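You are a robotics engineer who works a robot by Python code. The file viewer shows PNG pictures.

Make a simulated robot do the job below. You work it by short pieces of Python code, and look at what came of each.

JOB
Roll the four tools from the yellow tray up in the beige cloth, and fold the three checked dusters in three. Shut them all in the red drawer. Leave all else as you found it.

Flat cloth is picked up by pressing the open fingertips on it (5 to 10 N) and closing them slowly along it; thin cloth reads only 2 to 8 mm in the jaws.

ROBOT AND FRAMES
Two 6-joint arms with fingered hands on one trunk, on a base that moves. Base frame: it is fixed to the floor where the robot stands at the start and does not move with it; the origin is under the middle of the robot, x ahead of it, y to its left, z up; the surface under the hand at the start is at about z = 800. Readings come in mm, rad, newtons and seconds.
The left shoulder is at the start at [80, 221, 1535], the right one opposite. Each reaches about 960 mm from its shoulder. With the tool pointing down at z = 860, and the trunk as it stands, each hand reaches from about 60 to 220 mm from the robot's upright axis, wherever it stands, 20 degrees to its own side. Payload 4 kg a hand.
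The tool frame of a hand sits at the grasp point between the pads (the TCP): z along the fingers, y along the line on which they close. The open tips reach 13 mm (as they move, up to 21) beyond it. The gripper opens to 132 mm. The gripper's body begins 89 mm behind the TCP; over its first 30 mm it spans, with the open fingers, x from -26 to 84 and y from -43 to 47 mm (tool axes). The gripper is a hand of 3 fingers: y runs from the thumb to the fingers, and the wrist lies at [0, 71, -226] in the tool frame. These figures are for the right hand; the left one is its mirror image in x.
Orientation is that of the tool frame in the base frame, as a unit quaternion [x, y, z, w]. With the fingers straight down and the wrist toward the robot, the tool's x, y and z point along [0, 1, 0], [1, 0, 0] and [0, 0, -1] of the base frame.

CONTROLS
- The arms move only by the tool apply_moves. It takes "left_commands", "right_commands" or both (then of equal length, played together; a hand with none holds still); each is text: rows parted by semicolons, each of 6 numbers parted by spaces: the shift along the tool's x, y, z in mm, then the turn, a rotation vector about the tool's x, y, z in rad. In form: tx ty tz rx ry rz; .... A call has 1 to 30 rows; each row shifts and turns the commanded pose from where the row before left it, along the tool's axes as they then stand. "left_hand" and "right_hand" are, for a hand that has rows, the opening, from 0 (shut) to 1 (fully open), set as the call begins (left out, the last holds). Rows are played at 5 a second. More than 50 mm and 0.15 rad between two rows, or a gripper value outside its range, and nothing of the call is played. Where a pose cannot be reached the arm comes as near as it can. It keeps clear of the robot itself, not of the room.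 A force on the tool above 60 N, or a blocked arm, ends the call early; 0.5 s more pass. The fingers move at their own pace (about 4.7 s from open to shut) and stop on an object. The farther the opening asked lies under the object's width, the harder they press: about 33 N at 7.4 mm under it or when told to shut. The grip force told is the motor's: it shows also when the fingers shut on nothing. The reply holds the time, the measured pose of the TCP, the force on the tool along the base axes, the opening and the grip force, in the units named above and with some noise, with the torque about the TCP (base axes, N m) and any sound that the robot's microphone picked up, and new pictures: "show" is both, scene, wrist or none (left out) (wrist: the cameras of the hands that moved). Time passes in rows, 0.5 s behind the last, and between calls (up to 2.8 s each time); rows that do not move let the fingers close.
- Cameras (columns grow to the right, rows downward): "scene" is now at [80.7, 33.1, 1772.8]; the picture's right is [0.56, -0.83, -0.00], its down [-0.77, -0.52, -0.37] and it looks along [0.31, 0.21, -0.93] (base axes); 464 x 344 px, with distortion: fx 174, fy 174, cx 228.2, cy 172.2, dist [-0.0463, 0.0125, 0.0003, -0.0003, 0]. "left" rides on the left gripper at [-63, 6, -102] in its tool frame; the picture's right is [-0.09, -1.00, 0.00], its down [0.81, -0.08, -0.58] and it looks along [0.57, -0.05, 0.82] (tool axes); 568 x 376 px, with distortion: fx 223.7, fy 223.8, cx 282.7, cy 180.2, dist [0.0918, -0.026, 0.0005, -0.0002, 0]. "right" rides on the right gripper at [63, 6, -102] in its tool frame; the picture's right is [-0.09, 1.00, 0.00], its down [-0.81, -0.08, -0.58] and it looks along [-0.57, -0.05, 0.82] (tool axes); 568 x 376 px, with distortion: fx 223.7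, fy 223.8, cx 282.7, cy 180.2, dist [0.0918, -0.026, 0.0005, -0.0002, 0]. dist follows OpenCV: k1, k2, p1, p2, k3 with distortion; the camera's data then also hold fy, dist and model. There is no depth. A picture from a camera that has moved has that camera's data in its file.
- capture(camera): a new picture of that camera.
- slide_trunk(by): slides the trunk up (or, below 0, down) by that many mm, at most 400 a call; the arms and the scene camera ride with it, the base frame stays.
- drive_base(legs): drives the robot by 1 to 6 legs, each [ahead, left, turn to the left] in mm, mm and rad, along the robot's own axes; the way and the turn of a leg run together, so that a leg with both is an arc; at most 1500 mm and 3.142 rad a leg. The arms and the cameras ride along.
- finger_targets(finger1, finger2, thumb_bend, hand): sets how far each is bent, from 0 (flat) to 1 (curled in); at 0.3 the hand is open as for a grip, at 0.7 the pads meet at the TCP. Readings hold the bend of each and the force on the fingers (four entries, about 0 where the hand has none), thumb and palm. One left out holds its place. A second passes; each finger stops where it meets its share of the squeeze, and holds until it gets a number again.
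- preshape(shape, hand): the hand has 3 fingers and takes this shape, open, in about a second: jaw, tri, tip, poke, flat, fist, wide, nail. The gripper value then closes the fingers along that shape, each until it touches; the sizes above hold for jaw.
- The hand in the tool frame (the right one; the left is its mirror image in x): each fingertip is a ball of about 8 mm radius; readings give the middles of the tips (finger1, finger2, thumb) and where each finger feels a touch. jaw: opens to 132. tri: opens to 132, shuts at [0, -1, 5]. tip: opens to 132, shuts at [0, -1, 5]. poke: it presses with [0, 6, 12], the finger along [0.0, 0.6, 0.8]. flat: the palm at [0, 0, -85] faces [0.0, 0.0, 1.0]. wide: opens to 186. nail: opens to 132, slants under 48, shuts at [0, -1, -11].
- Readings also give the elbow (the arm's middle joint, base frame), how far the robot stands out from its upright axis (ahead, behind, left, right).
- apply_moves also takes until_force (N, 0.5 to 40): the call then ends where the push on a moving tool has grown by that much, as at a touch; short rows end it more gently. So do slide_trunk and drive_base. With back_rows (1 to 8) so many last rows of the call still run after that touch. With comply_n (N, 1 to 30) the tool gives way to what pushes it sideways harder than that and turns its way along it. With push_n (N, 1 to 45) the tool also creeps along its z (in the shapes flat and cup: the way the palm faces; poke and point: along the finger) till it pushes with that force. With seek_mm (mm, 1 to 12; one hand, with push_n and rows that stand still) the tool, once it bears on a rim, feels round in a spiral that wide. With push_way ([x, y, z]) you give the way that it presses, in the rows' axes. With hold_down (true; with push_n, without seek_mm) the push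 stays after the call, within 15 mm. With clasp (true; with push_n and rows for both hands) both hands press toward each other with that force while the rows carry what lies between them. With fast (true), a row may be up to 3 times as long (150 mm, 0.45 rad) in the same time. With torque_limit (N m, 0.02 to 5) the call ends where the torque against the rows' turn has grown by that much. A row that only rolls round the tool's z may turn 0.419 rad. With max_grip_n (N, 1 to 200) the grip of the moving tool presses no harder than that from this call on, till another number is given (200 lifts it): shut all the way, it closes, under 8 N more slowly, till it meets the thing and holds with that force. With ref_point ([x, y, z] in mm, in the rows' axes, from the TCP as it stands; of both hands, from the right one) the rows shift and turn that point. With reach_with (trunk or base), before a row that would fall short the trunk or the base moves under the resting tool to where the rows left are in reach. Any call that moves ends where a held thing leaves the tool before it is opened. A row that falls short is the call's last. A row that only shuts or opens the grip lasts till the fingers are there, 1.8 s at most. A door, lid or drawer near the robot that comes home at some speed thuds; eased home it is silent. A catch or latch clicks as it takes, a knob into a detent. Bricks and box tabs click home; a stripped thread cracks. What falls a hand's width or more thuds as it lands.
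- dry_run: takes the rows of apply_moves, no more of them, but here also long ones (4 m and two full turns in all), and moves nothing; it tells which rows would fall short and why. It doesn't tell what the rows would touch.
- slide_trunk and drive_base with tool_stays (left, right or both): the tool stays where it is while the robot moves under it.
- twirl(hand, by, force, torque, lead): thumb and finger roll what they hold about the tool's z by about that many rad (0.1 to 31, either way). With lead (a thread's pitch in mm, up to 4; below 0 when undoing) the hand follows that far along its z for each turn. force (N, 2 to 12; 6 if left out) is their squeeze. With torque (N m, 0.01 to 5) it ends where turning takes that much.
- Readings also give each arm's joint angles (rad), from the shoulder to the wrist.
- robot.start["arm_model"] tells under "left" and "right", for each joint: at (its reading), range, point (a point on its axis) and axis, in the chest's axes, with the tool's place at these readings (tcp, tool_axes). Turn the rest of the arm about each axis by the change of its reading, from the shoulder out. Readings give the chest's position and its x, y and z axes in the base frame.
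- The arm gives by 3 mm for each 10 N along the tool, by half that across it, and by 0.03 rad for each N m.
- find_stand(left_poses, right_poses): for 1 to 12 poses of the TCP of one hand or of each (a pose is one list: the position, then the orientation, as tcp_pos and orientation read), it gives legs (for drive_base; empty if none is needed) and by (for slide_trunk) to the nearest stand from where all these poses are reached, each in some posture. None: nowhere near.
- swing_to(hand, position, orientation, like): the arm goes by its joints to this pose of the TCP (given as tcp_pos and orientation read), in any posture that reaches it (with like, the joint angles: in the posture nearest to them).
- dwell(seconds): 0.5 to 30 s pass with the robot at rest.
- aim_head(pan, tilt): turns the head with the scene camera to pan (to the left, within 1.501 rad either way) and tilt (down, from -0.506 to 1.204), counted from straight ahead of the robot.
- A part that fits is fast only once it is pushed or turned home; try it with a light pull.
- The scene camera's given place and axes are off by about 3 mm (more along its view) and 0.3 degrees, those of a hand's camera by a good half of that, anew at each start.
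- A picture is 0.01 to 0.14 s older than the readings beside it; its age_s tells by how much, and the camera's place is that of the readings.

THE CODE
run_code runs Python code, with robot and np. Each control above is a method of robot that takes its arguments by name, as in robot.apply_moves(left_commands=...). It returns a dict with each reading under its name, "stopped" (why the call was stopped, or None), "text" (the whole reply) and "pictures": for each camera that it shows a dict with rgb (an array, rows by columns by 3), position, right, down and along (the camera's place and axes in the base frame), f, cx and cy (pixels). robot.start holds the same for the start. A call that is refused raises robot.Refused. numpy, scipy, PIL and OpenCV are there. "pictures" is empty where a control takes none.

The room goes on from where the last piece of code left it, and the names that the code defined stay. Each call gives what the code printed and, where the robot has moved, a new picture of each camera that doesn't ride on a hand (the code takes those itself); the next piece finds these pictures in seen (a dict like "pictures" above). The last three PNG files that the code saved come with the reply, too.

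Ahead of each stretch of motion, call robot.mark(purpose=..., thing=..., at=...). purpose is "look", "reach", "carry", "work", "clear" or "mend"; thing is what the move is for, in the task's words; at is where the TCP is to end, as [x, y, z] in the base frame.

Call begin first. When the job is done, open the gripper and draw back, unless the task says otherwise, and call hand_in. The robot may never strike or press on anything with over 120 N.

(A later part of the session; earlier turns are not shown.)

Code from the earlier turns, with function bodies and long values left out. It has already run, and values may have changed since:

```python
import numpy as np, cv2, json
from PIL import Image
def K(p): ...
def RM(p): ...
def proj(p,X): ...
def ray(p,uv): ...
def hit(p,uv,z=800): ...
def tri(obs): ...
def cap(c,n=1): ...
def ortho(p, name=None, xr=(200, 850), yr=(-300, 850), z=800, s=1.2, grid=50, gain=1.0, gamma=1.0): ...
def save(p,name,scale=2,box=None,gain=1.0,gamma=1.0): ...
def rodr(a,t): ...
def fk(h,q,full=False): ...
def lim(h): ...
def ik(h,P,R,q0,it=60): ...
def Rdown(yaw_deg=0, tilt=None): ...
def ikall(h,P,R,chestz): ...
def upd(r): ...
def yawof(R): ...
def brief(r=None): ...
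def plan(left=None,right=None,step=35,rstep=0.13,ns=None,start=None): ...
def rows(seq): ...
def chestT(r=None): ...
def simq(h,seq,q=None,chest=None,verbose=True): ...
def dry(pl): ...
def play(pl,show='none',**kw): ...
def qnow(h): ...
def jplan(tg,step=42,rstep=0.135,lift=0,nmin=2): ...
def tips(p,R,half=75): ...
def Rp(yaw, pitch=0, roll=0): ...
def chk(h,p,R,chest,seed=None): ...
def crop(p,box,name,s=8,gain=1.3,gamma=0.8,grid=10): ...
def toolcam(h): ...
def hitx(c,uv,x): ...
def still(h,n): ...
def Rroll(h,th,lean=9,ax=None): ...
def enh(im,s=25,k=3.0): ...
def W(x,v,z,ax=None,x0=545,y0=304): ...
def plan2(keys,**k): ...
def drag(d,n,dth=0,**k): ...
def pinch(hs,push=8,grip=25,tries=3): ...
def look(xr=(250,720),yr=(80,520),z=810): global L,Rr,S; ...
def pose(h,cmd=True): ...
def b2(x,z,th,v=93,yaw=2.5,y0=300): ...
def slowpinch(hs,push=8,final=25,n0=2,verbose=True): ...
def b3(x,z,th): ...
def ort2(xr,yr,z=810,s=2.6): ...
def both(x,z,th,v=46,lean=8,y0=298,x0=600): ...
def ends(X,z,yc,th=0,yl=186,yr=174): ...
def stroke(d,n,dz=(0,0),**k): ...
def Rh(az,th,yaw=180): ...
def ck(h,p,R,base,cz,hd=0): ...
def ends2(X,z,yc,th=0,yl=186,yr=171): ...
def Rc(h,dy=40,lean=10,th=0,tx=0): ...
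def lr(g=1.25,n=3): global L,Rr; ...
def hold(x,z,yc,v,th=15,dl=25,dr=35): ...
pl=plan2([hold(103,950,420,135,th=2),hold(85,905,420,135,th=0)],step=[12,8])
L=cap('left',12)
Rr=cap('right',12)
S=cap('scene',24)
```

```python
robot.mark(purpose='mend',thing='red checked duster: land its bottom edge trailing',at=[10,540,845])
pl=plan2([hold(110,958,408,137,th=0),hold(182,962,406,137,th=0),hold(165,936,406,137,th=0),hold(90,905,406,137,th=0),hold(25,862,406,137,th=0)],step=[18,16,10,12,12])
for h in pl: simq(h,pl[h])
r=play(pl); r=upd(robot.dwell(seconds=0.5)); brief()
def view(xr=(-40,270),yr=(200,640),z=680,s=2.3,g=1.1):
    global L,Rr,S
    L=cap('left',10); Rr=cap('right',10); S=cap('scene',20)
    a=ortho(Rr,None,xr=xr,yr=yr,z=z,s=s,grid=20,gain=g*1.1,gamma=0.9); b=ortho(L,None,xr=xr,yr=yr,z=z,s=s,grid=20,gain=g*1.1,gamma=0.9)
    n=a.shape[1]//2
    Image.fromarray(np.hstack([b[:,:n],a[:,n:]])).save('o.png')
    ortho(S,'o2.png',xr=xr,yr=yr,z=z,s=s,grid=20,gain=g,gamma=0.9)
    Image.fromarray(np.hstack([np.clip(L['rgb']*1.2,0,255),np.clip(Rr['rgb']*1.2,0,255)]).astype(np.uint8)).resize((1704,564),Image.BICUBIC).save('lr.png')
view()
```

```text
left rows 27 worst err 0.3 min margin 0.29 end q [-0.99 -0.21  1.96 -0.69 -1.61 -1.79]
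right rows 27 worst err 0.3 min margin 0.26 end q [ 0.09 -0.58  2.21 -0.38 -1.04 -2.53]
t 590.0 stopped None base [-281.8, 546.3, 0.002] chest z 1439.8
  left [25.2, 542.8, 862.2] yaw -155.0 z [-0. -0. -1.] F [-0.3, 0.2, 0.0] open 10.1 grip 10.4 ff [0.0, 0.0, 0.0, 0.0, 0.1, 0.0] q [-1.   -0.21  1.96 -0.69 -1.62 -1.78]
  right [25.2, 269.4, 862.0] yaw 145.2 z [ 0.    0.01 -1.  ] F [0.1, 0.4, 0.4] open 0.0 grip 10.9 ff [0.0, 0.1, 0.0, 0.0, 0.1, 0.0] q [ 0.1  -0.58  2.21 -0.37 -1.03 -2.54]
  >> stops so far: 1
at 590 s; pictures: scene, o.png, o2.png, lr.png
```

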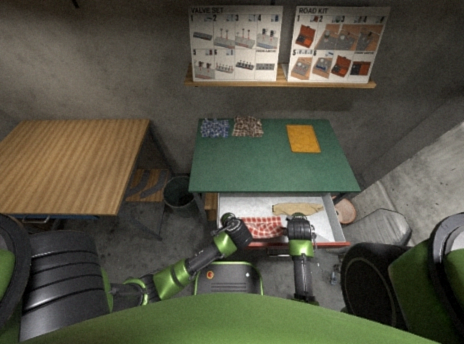

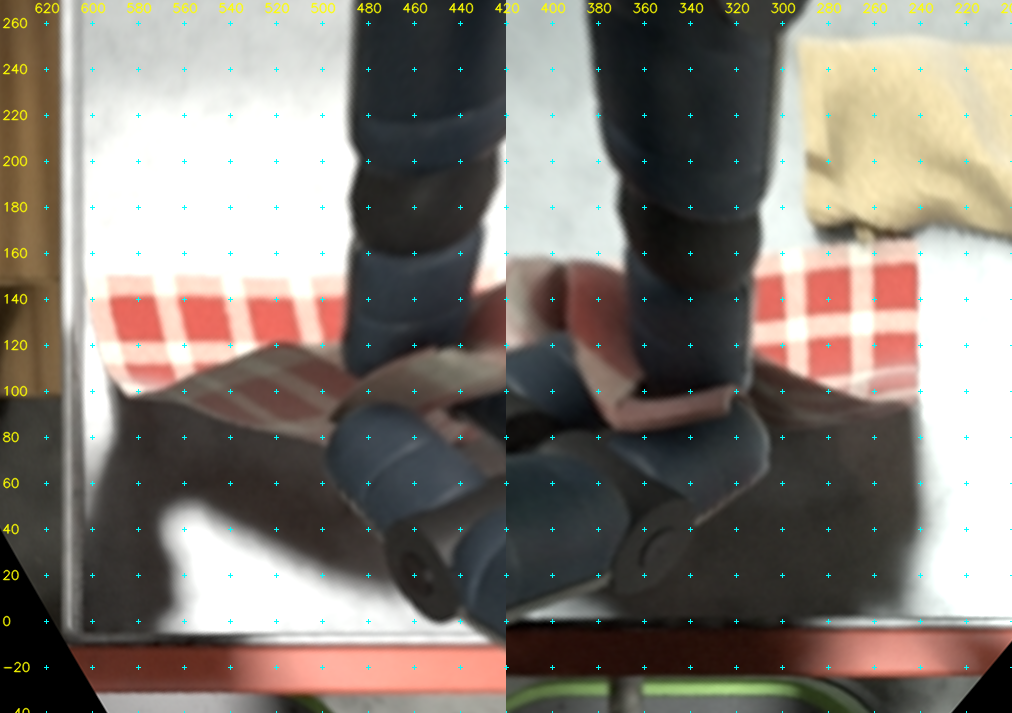

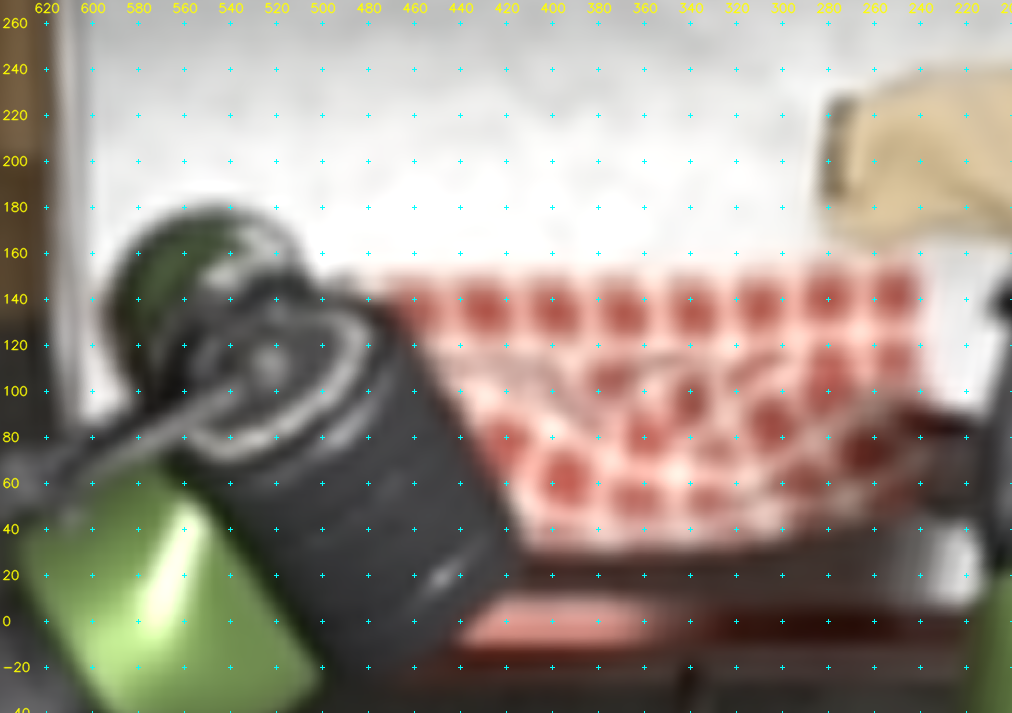

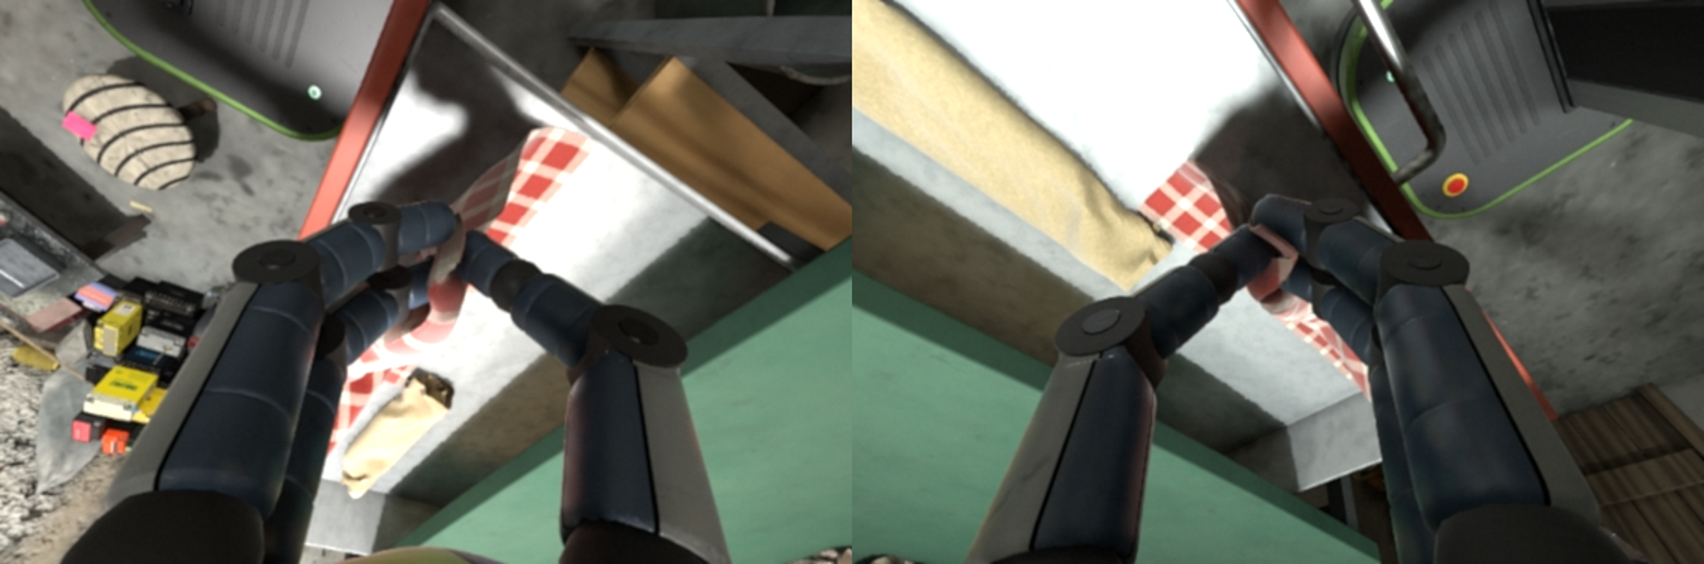

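```python
L=cap('left',20); Rr=cap('right',20); S=cap('scene',40)
crop(L,(280,75,400,215),'a.png',s=9,gain=1.7,gamma=0.8,grid=0)
crop(Rr,(185,95,305,215),'b.png',s=9,gain=2.0,gamma=0.7,grid=0)
crop(S,(235,205,295,250),'c.png',s=18,gain=1.1,gamma=0.9,grid=0)
```

```text
at 590 s; pictures: a.png, b.png, c.png
```

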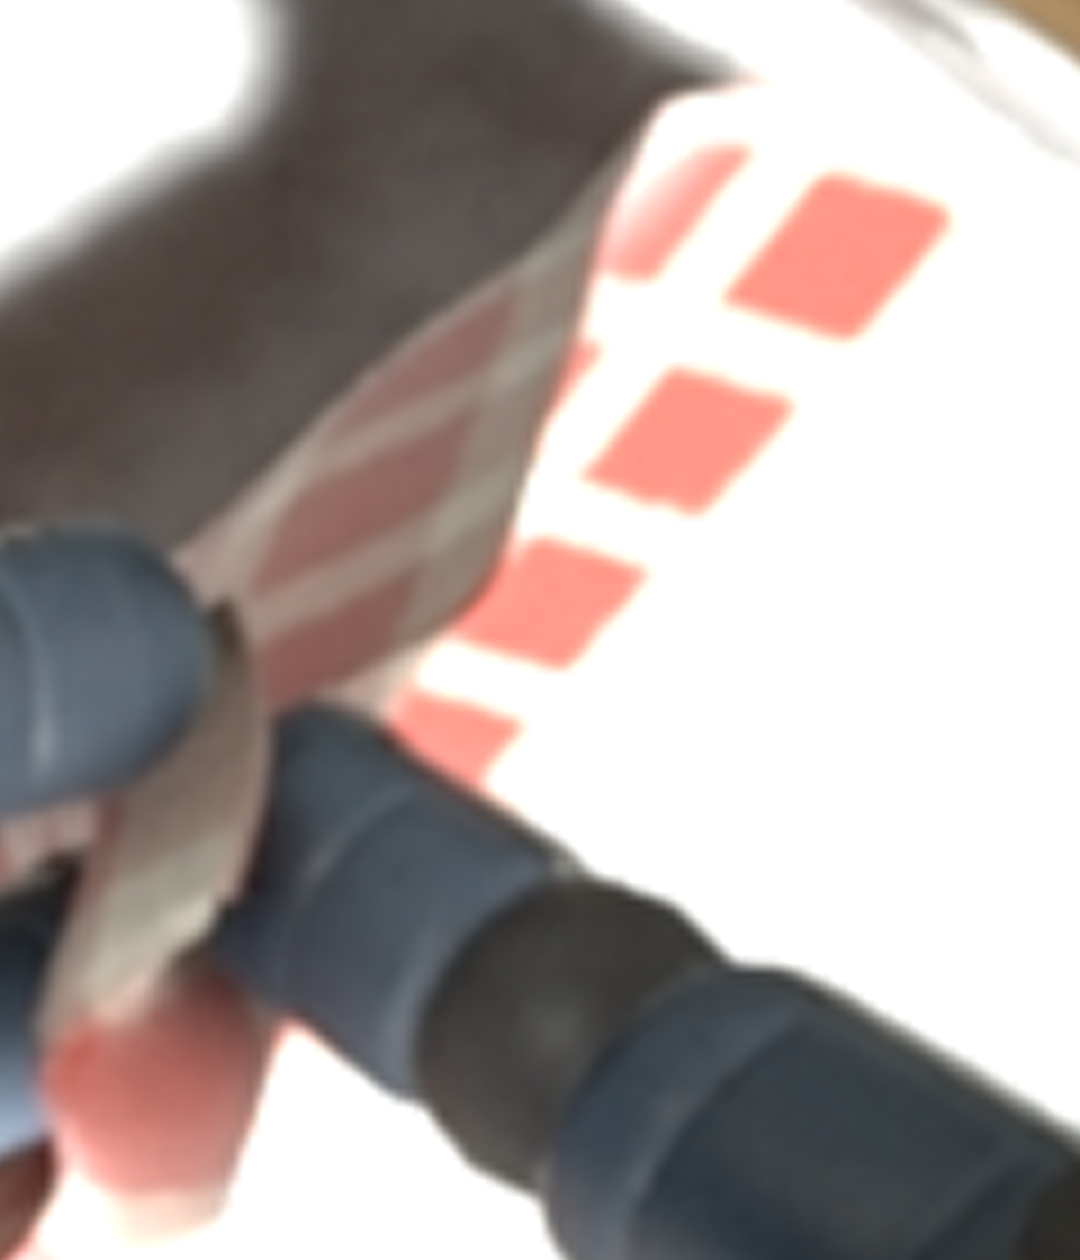

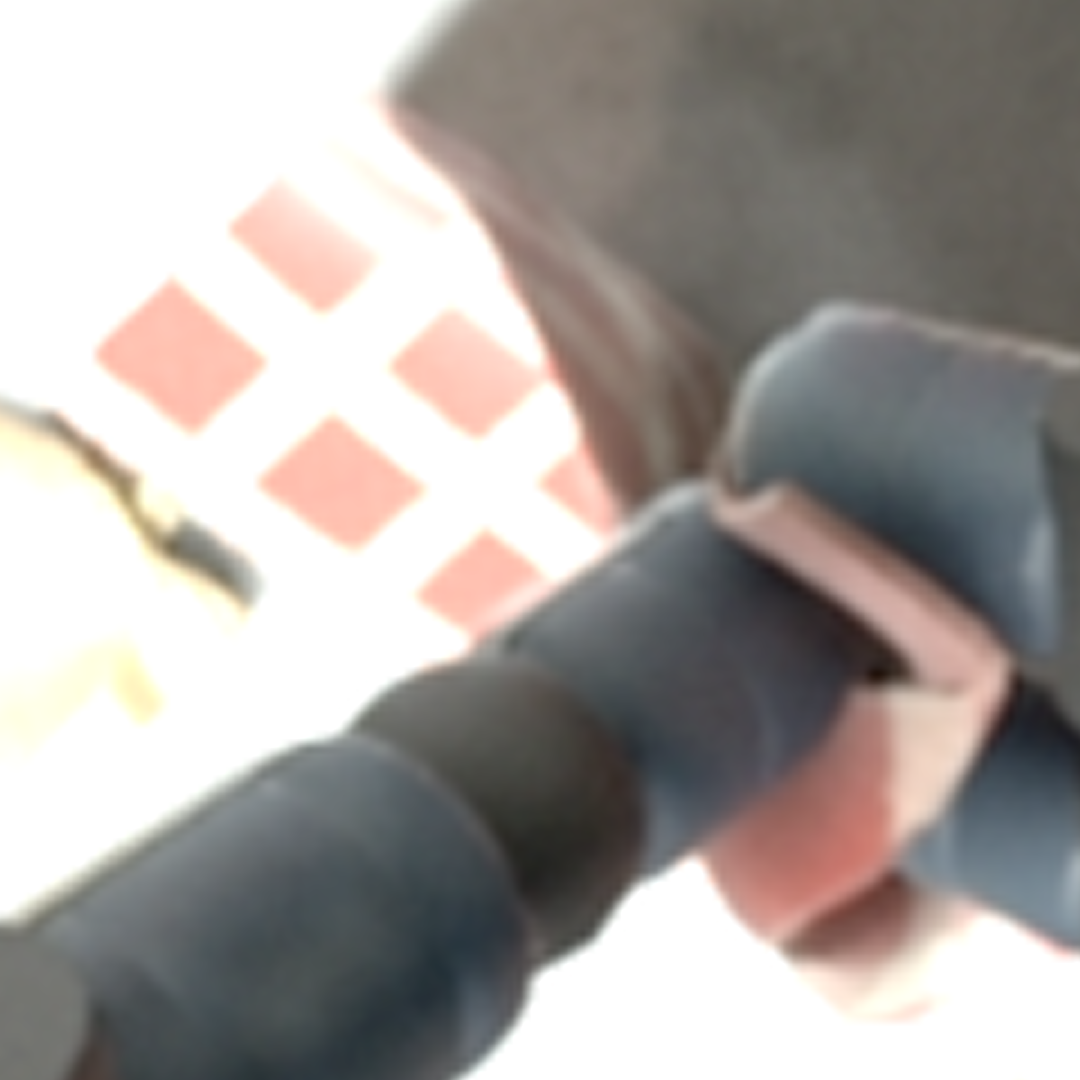

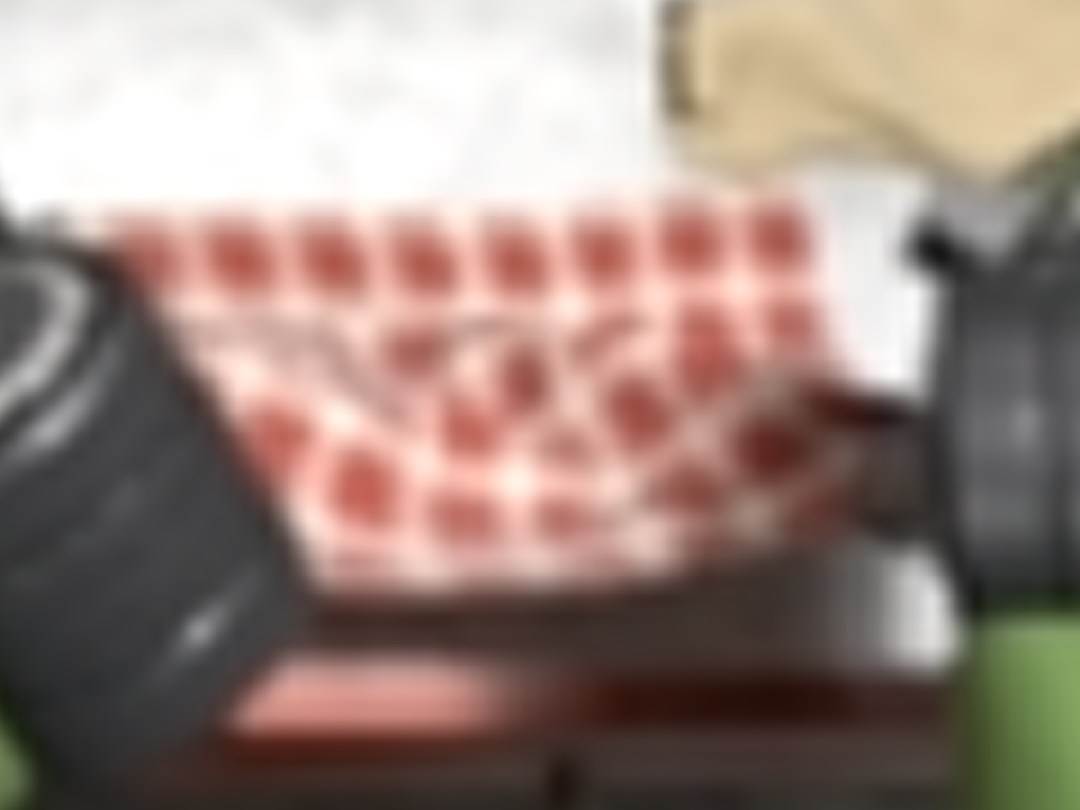

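```python
robot.mark(purpose='work',thing='red checked duster: fold it in three',at=[0,560,818])
def hold2(x,zl,zr,yl,yr,th=0,dl=25,dr=35,dxl=0): return {'left':([x+dxl,yl,zl],Rc('left',dl,0,th)),'right':([x,yr,zr],Rc('right',dr,0,th))}
pl=plan2([hold2(2,818,832,560,263,dxl=-8)],step=7)
for h in pl: simq(h,pl[h])
r=play(pl); r=upd(robot.dwell(seconds=0.5)); brief(); view(g=0.95)
```

```text
left rows 9 worst err 0.1 min margin 0.39 end q [-1.06 -0.29  1.89 -0.69 -1.54 -1.65]
right rows 9 worst err 0.0 min margin 0.36 end q [ 0.15 -0.63  2.14 -0.38 -0.91 -2.54]
t 593.3 stopped None base [-281.8, 546.3, 0.002] chest z 1439.8
  left [-5.4, 560.2, 818.0] yaw -155.0 z [-0. -0. -1.] F [-0.3, -0.9, 0.2] open 10.4 grip 11.1 ff [0.0, 0.1, 0.0, 0.0, 0.1, 0.0] q [-1.06 -0.29  1.9  -0.7  -1.55 -1.65]
  right [2.1, 262.8, 832.6] yaw 144.6 z [ 0. -0. -1.] F [0.3, 0.9, 0.5] open 0.0 grip 11.0 ff [0.0, 0.0, 0.0, 0.2, 0.0, 0.0] q [ 0.15 -0.64  2.15 -0.38 -0.91 -2.53]
  >> stops so far: 1
at 593 s; pictures: scene, o.png, o2.png, lr.png
```

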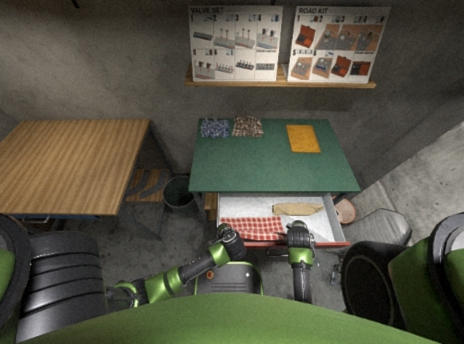

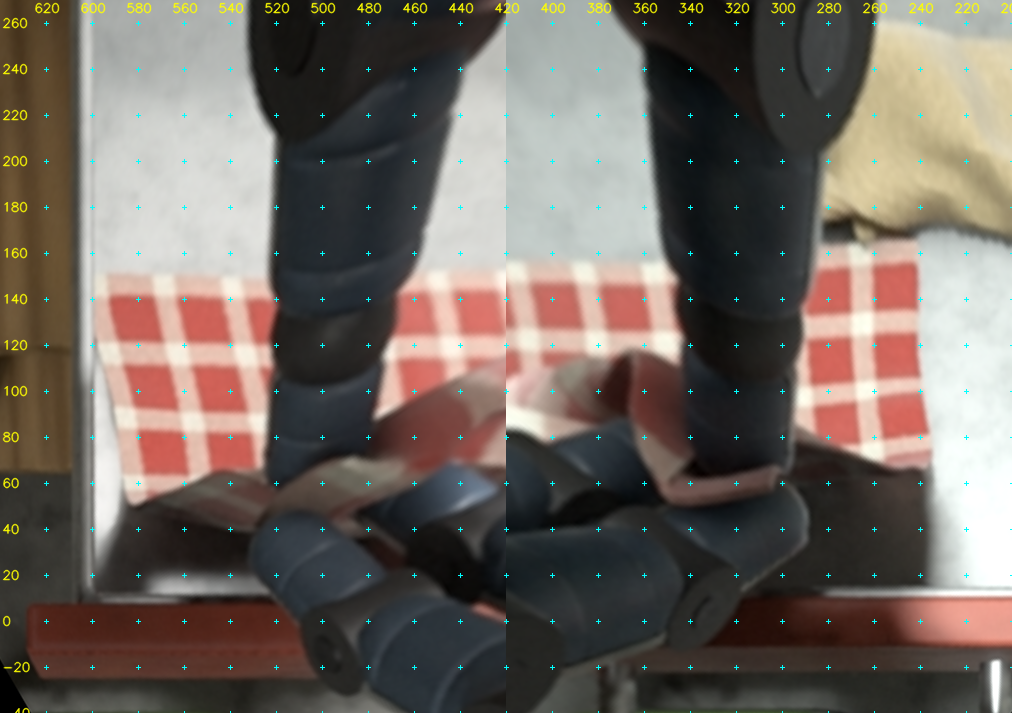

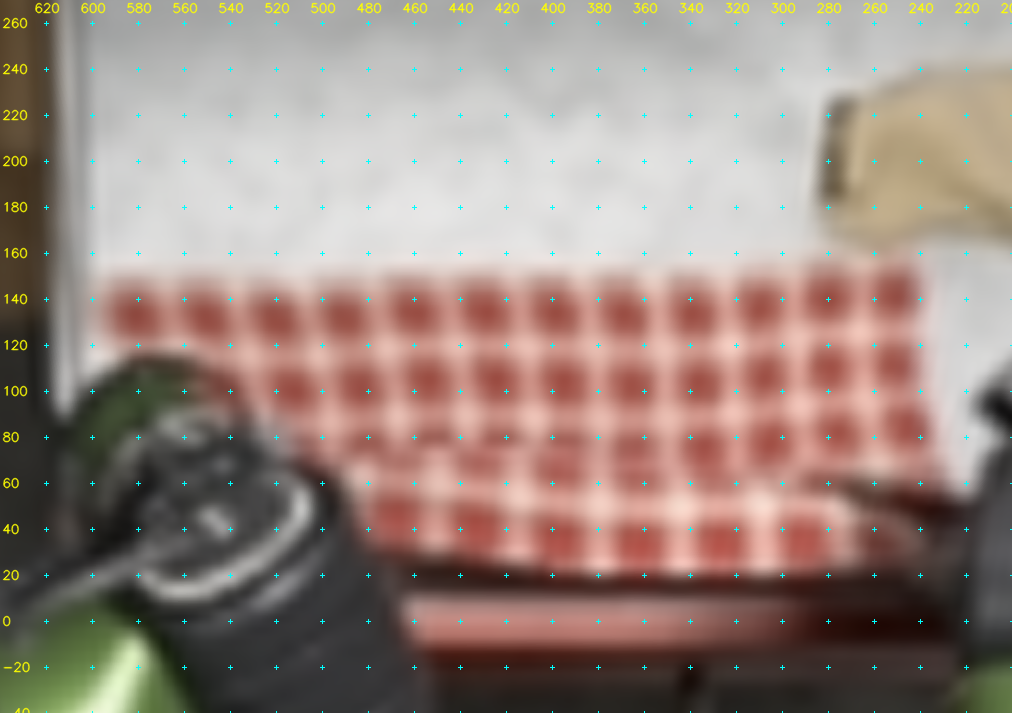

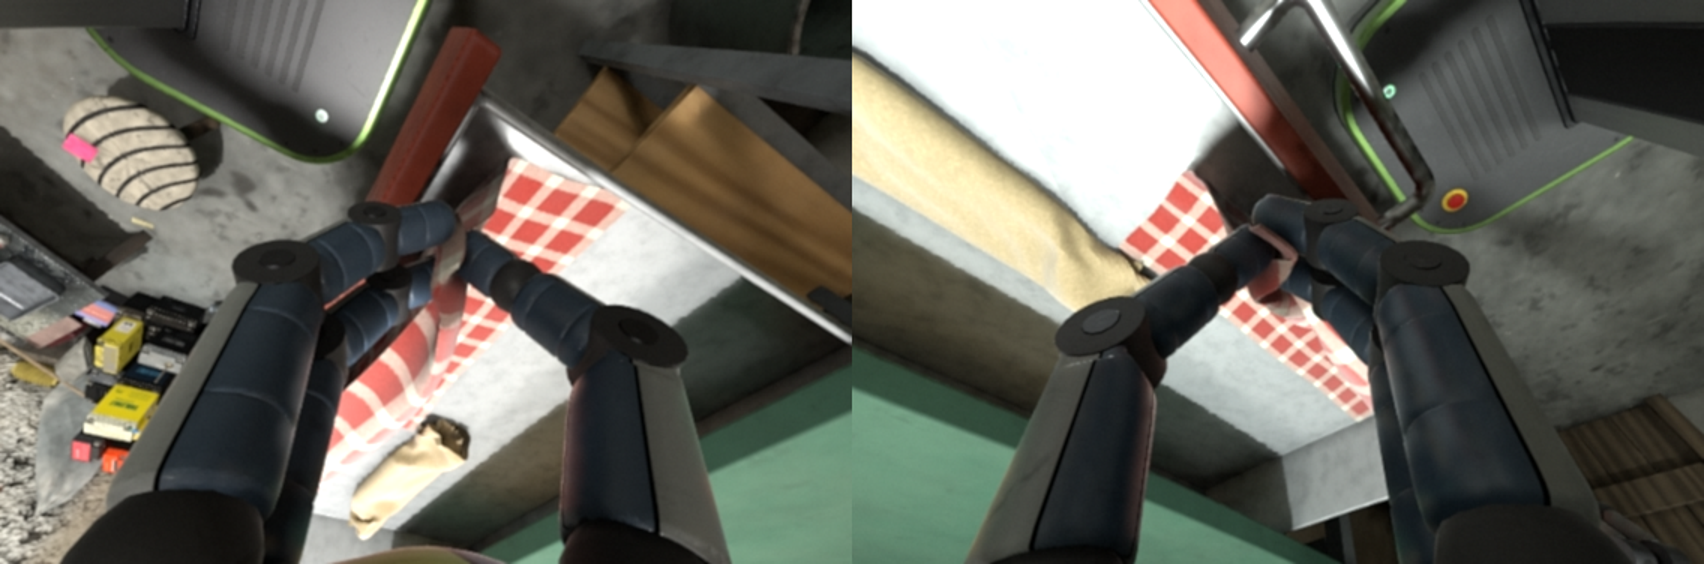

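```python
robot.mark(purpose='work',thing='red checked duster: fold it in three',at=[125,560,730])
pl=plan2([hold2(42,816,833,560,263,dxl=-12),hold2(105,762,780,560,263,dxl=-12)],step=9)
for h in pl: simq(h,pl[h])
r=play(pl); r=upd(robot.dwell(seconds=0.5)); brief(); view(g=0.95,z=684)
```

```text
left rows 15 worst err 0.1 min margin 0.47 end q [-0.79 -0.11  1.57 -0.69 -1.27 -1.77]
right rows 15 worst err 0.1 min margin 0.42 end q [ 0.09 -0.33  1.81 -0.42 -0.9  -2.45]
t 597.3 stopped None base [-281.8, 546.3, 0.002] chest z 1439.8
  left [94.3, 559.0, 761.6] yaw -155.0 z [-0. -0. -1.] F [-0.5, 0.0, -0.2] open 10.4 grip 11.5 ff [0.0, 0.0, 0.0, 0.0, 0.0, 0.0] q [-0.8  -0.11  1.57 -0.69 -1.27 -1.76]
  right [106.0, 262.7, 780.3] yaw 145.1 z [-0. -0. -1.] F [0.2, 0.8, 0.4] open 0.0 grip 11.1 ff [0.0, 0.1, 0.0, 0.0, 0.0, 0.1] q [ 0.09 -0.34  1.82 -0.42 -0.9  -2.46]
  >> stops so far: 1
at 597 s; pictures: scene, o.png, o2.png, lr.png
```

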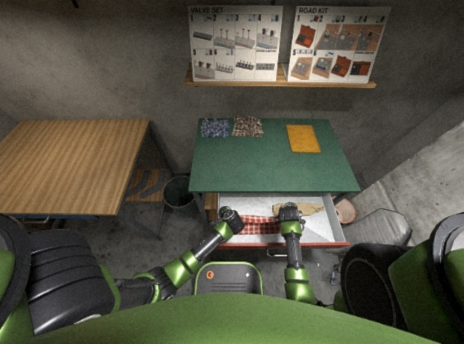

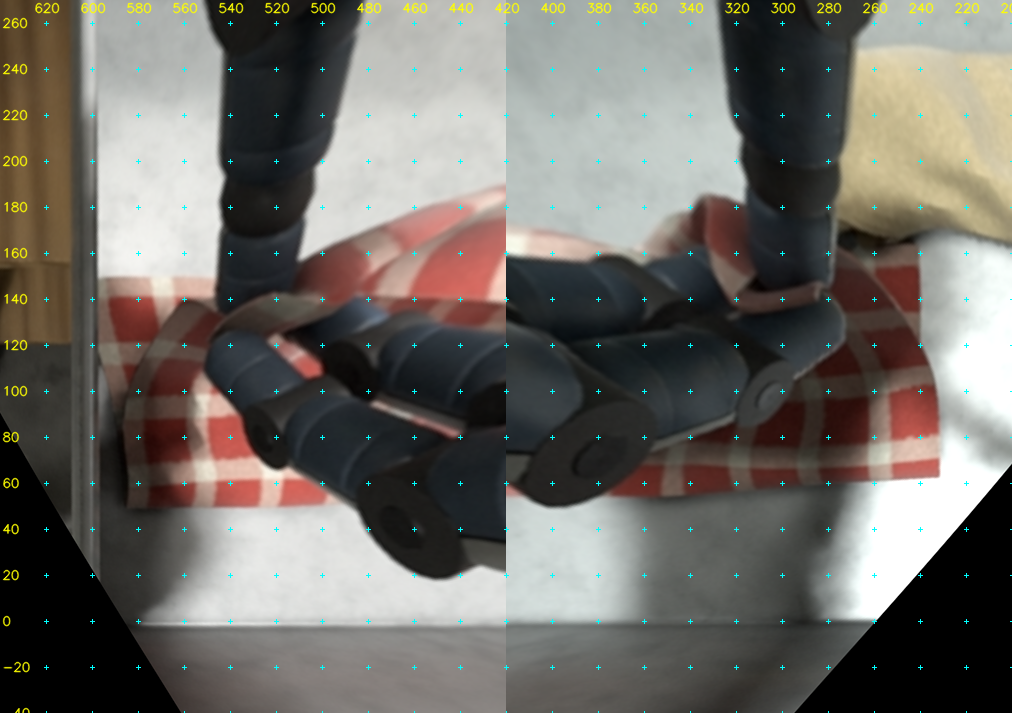

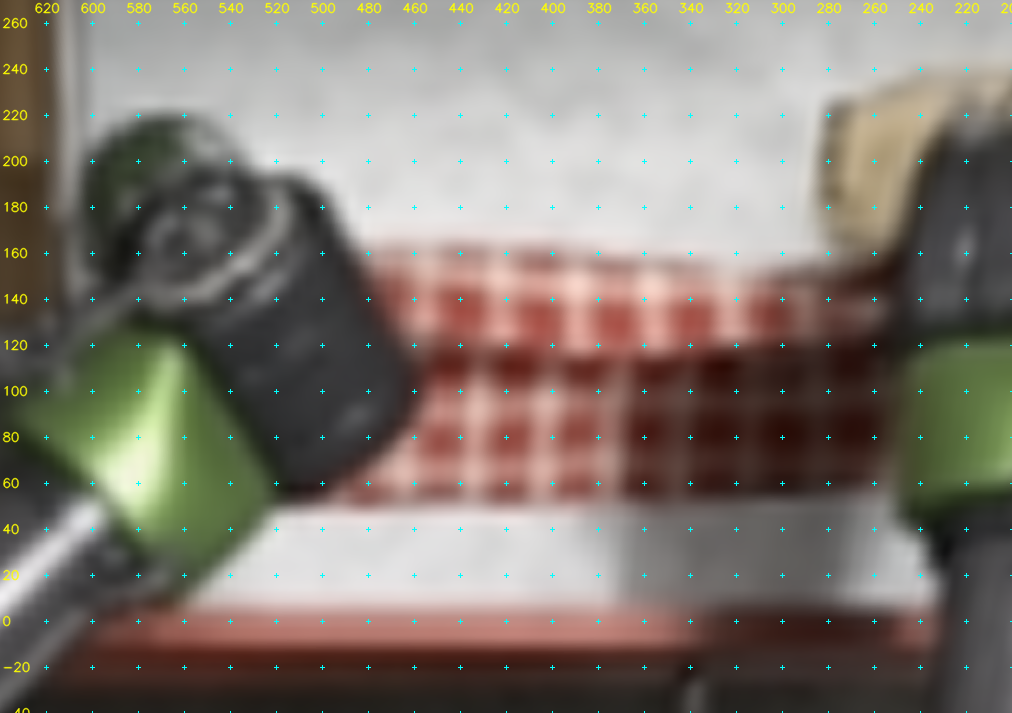

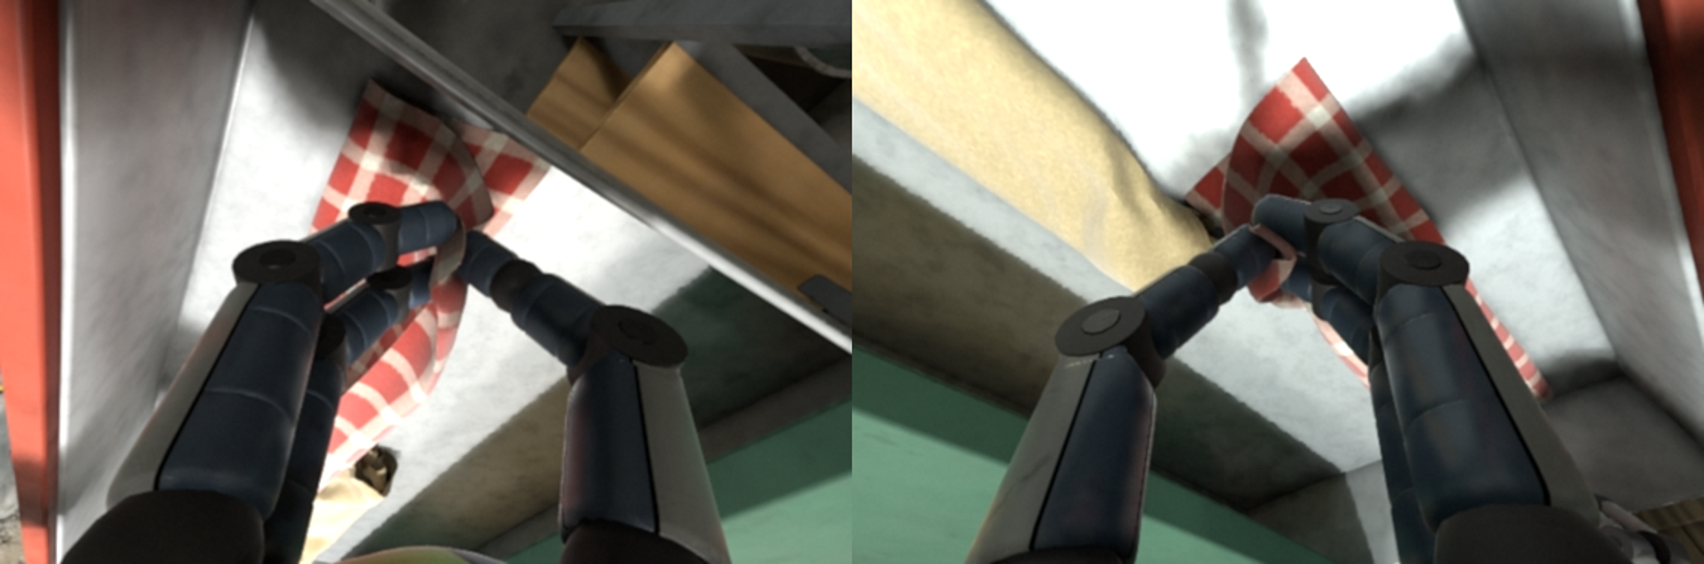

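```python
pl=plan2([hold2(140,730,749,560,263,dxl=-12)],step=7)
r=play(pl); r=upd(robot.dwell(seconds=0.5)); brief(); view(g=1.05,z=684)
```

```text
t 599.9 stopped None base [-281.8, 546.3, 0.002] chest z 1439.8
  left [127.1, 560.1, 730.7] yaw -155.0 z [-0.    0.01 -1.  ] F [-0.5, -0.6, -0.1] open 10.4 grip 11.3 ff [0.0, 0.0, 0.0, 0.0, 0.1, 0.0] q [-0.74 -0.02  1.39 -0.71 -1.16 -1.75]
  right [139.9, 262.6, 748.7] yaw 145.1 z [ 0.01 -0.   -1.  ] F [0.1, 1.1, 0.6] open 0.0 grip 11.0 ff [0.1, 0.0, 0.0, 0.0, 0.0, 0.1] q [ 0.08 -0.23  1.65 -0.46 -0.83 -2.4 ]
  >> stops so far: 1
at 600 s; pictures: scene, o.png, o2.png, lr.png
```

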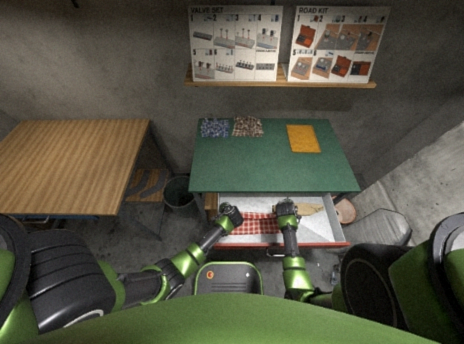

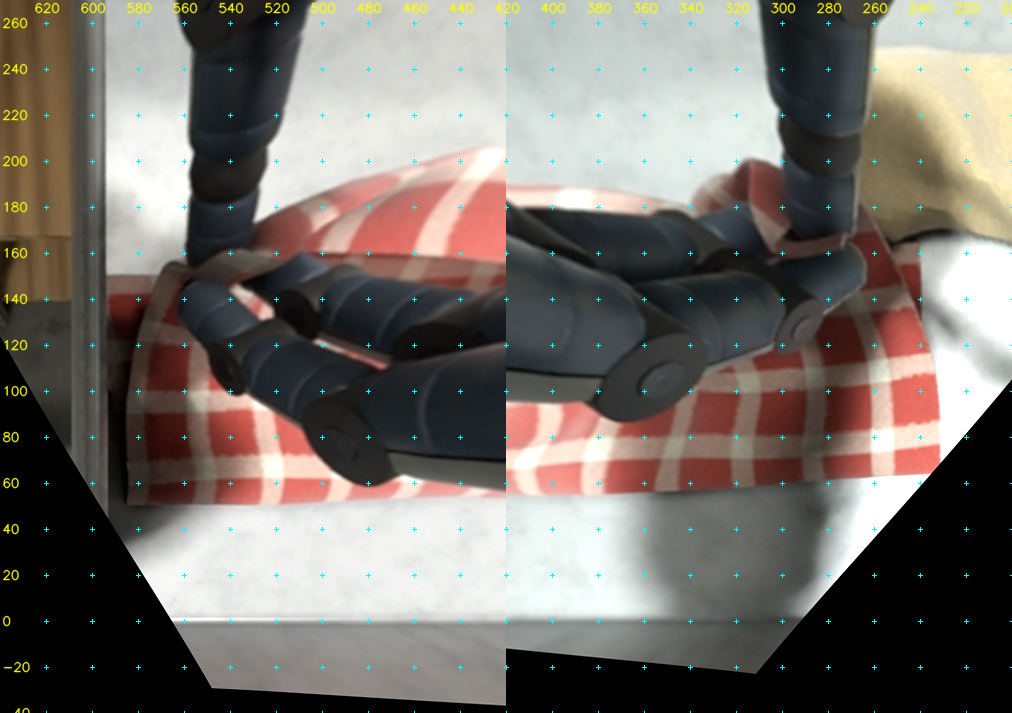

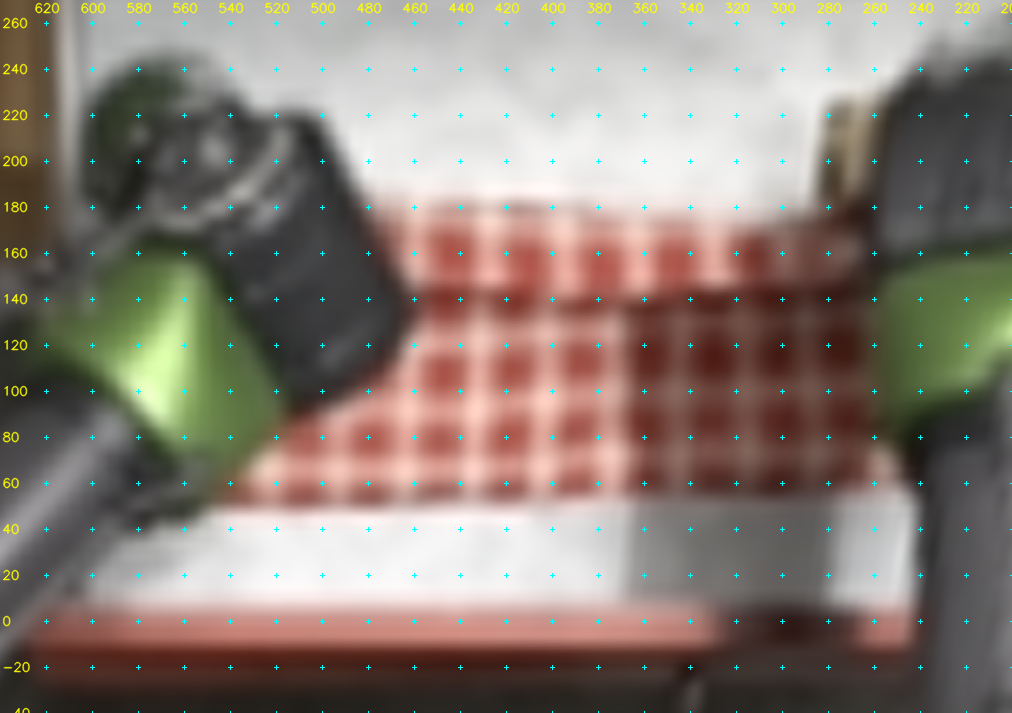

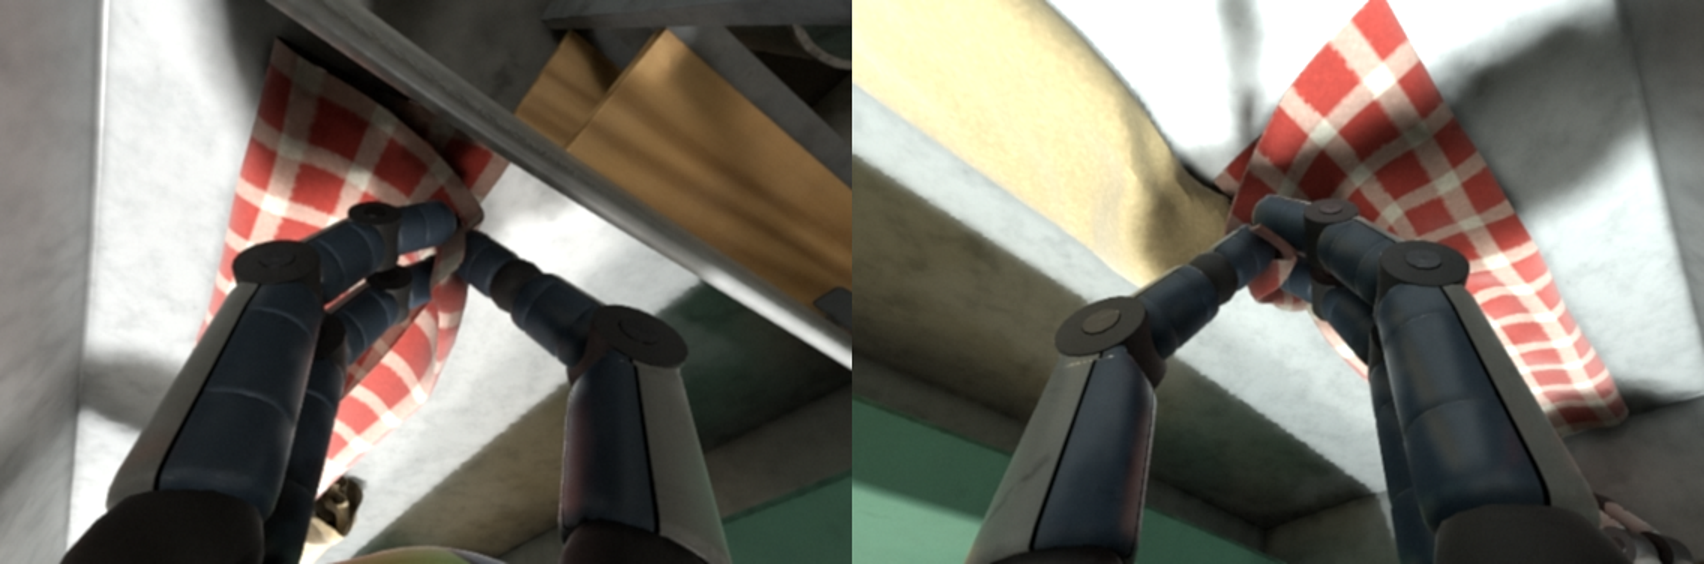

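```python
pl=plan2([hold2(124,716,726,561,261,dxl=-6),hold2(84,703,704,562,259,dxl=0)],step=7)
for h in pl: simq(h,pl[h])
r=play(pl,until_force=6); r=upd(robot.dwell(seconds=0.5)); brief(); view(g=1.1,z=686)
```

```text
left rows 11 worst err 0.1 min margin 0.85 end q [-0.81 -0.08  1.36 -0.73 -1.14 -1.63]
right rows 11 worst err 0.1 min margin 0.60 end q [ 0.11 -0.32  1.58 -0.51 -0.69 -2.34]
t 604.0 stopped None base [-281.8, 546.3, 0.002] chest z 1439.8
  left [84.6, 562.3, 702.3] yaw -155.0 z [-0. -0. -1.] F [-0.6, -1.6, 0.0] open 10.4 grip 10.5 ff [0.0, 0.0, 0.1, 0.0, 0.0, 0.0] q [-0.81 -0.08  1.36 -0.73 -1.14 -1.62]
  right [84.2, 260.1, 704.4] yaw 145.1 z [-0. -0. -1.] F [0.2, 1.5, 0.8] open 0.0 grip 11.2 ff [0.1, 0.1, 0.0, 0.0, 0.0, 0.0] q [ 0.11 -0.33  1.58 -0.51 -0.69 -2.34]
  >> stops so far: 1
at 604 s; pictures: scene, o.png, o2.png, lr.png
```

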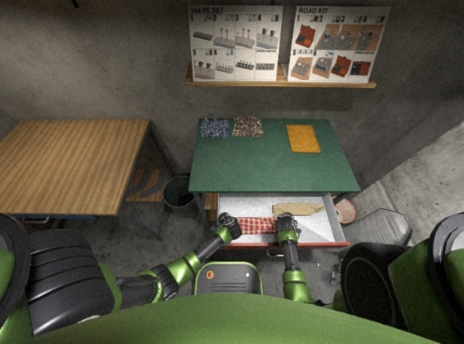

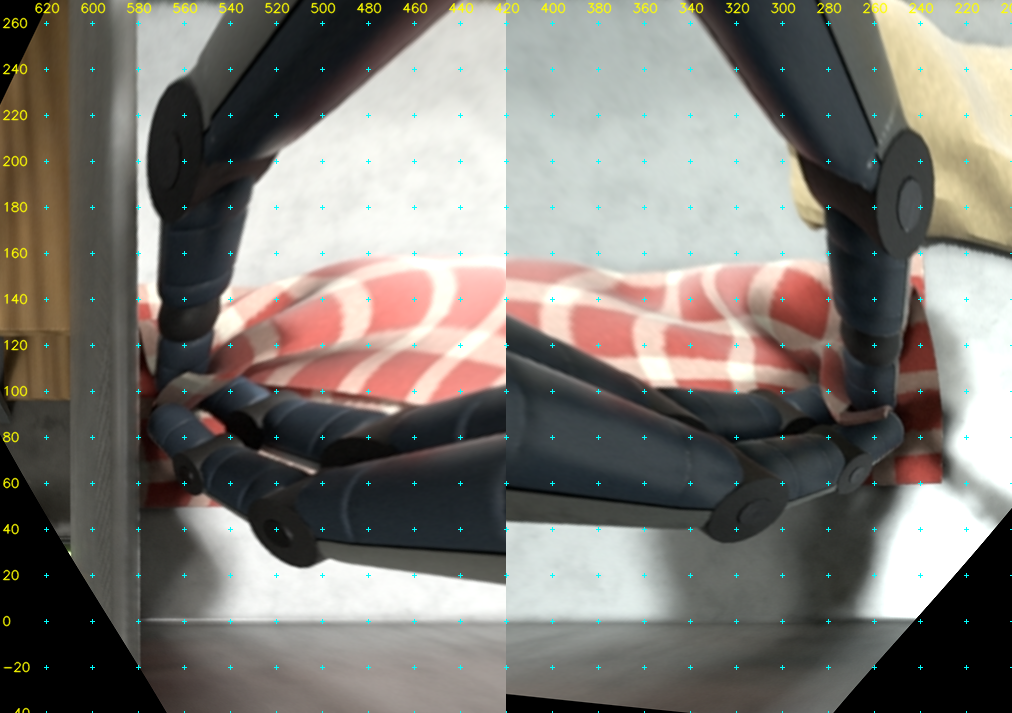

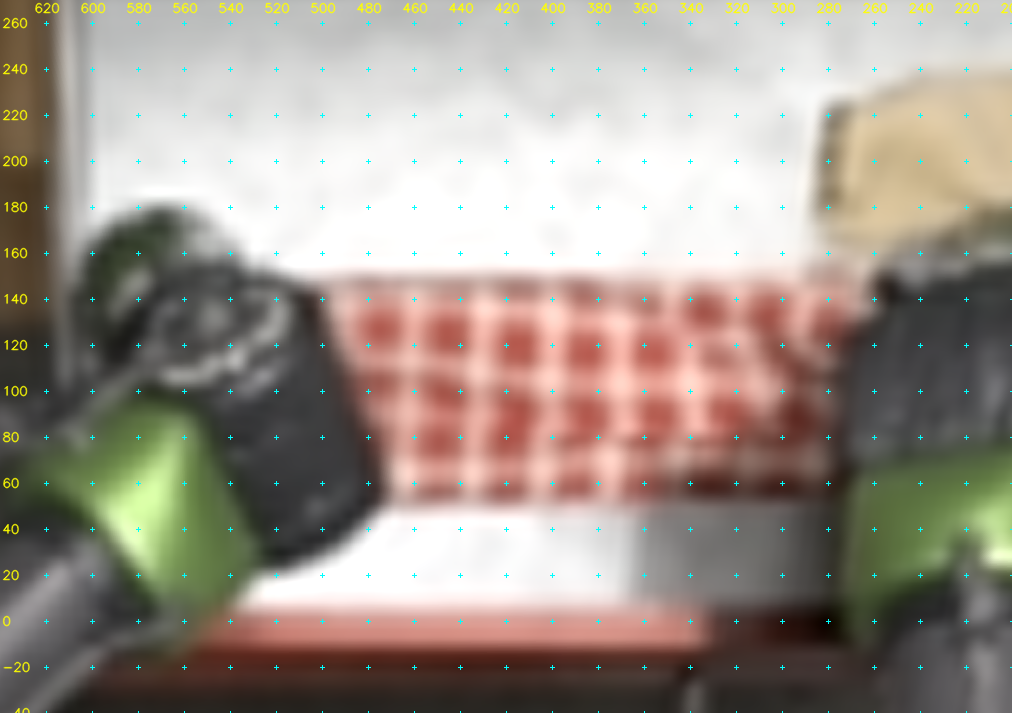

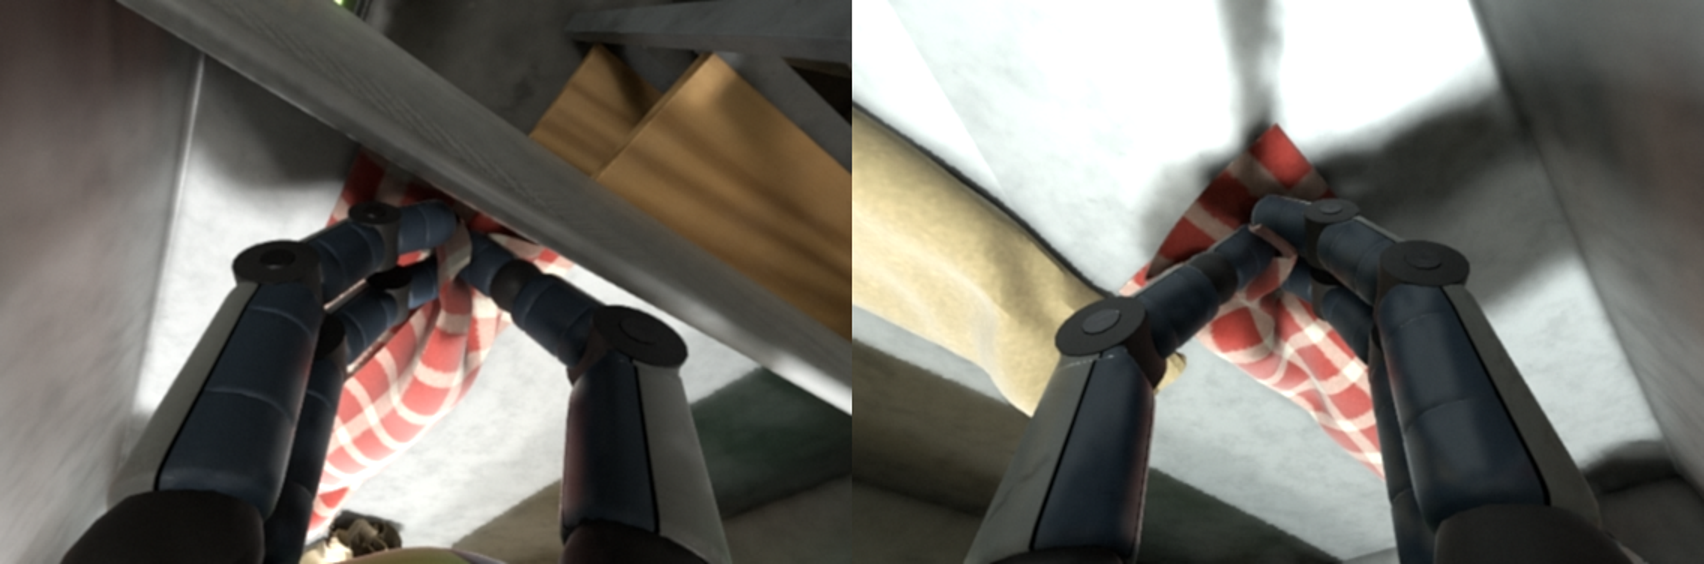

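```python
pl=plan2([hold2(69,702,702,563,259,dxl=-3)],step=5)
r=play(pl,until_force=6); brief()
robot.mark(purpose='clear',thing='red checked duster',at=[75,555,800])
r=play(still(['left','right'],6),left_hand=0.22,right_hand=0.24); brief(); view(g=1.1,z=686)
```

```text
t 605.4 stopped None base [-281.8, 546.3, 0.002] chest z 1439.8
  left [66.3, 563.1, 701.9] yaw -155.1 z [-0. -0. -1.] F [0.0, -1.6, -0.3] open 8.7 grip 10.9 ff [0.0, 0.0, 0.0, 0.0, 0.1, 0.0] q [-0.85 -0.12  1.4  -0.73 -1.16 -1.59]
  right [68.7, 259.4, 702.0] yaw 144.6 z [ 0.  0. -1.] F [0.6, 1.7, 0.3] open 0.0 grip 10.8 ff [0.0, 0.1, 0.0, 0.0, 0.1, 0.1] q [ 0.13 -0.36  1.6  -0.51 -0.66 -2.33]
  >> left joints allow a turn about the tool's z of: [0.873, -5.061]
  >> right joints allow a turn about the tool's z of: [5.76, -0.175]
  >> stops so far: 1
t 607.4 stopped None base [-281.8, 546.3, 0.002] chest z 1439.8
  left [66.0, 563.0, 702.3] yaw -155.0 z [-0. -0. -1.] F [-0.4, 0.1, -0.3] open 29.0 grip 0.0 ff [0.0, 0.1, 0.0, 0.0, 0.1, 0.0] q [-0.86 -0.12  1.4  -0.73 -1.17 -1.59]
  right [68.6, 259.1, 701.5] yaw 144.6 z [ 0.  0. -1.] F [0.6, 0.2, 0.6] open 31.3 grip 0.1 ff [0.1, 0.0, 0.1, 0.0, 0.1, 0.0] q [ 0.13 -0.36  1.6  -0.51 -0.66 -2.33]
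  >> left joints allow a turn about the tool's z of: [0.873, -5.061]
  >> right joints allow a turn about the tool's z of: [5.76, -0.175]
  >> stops so far: 1
at 608 s; pictures: scene, o.png, o2.png, lr.png
```

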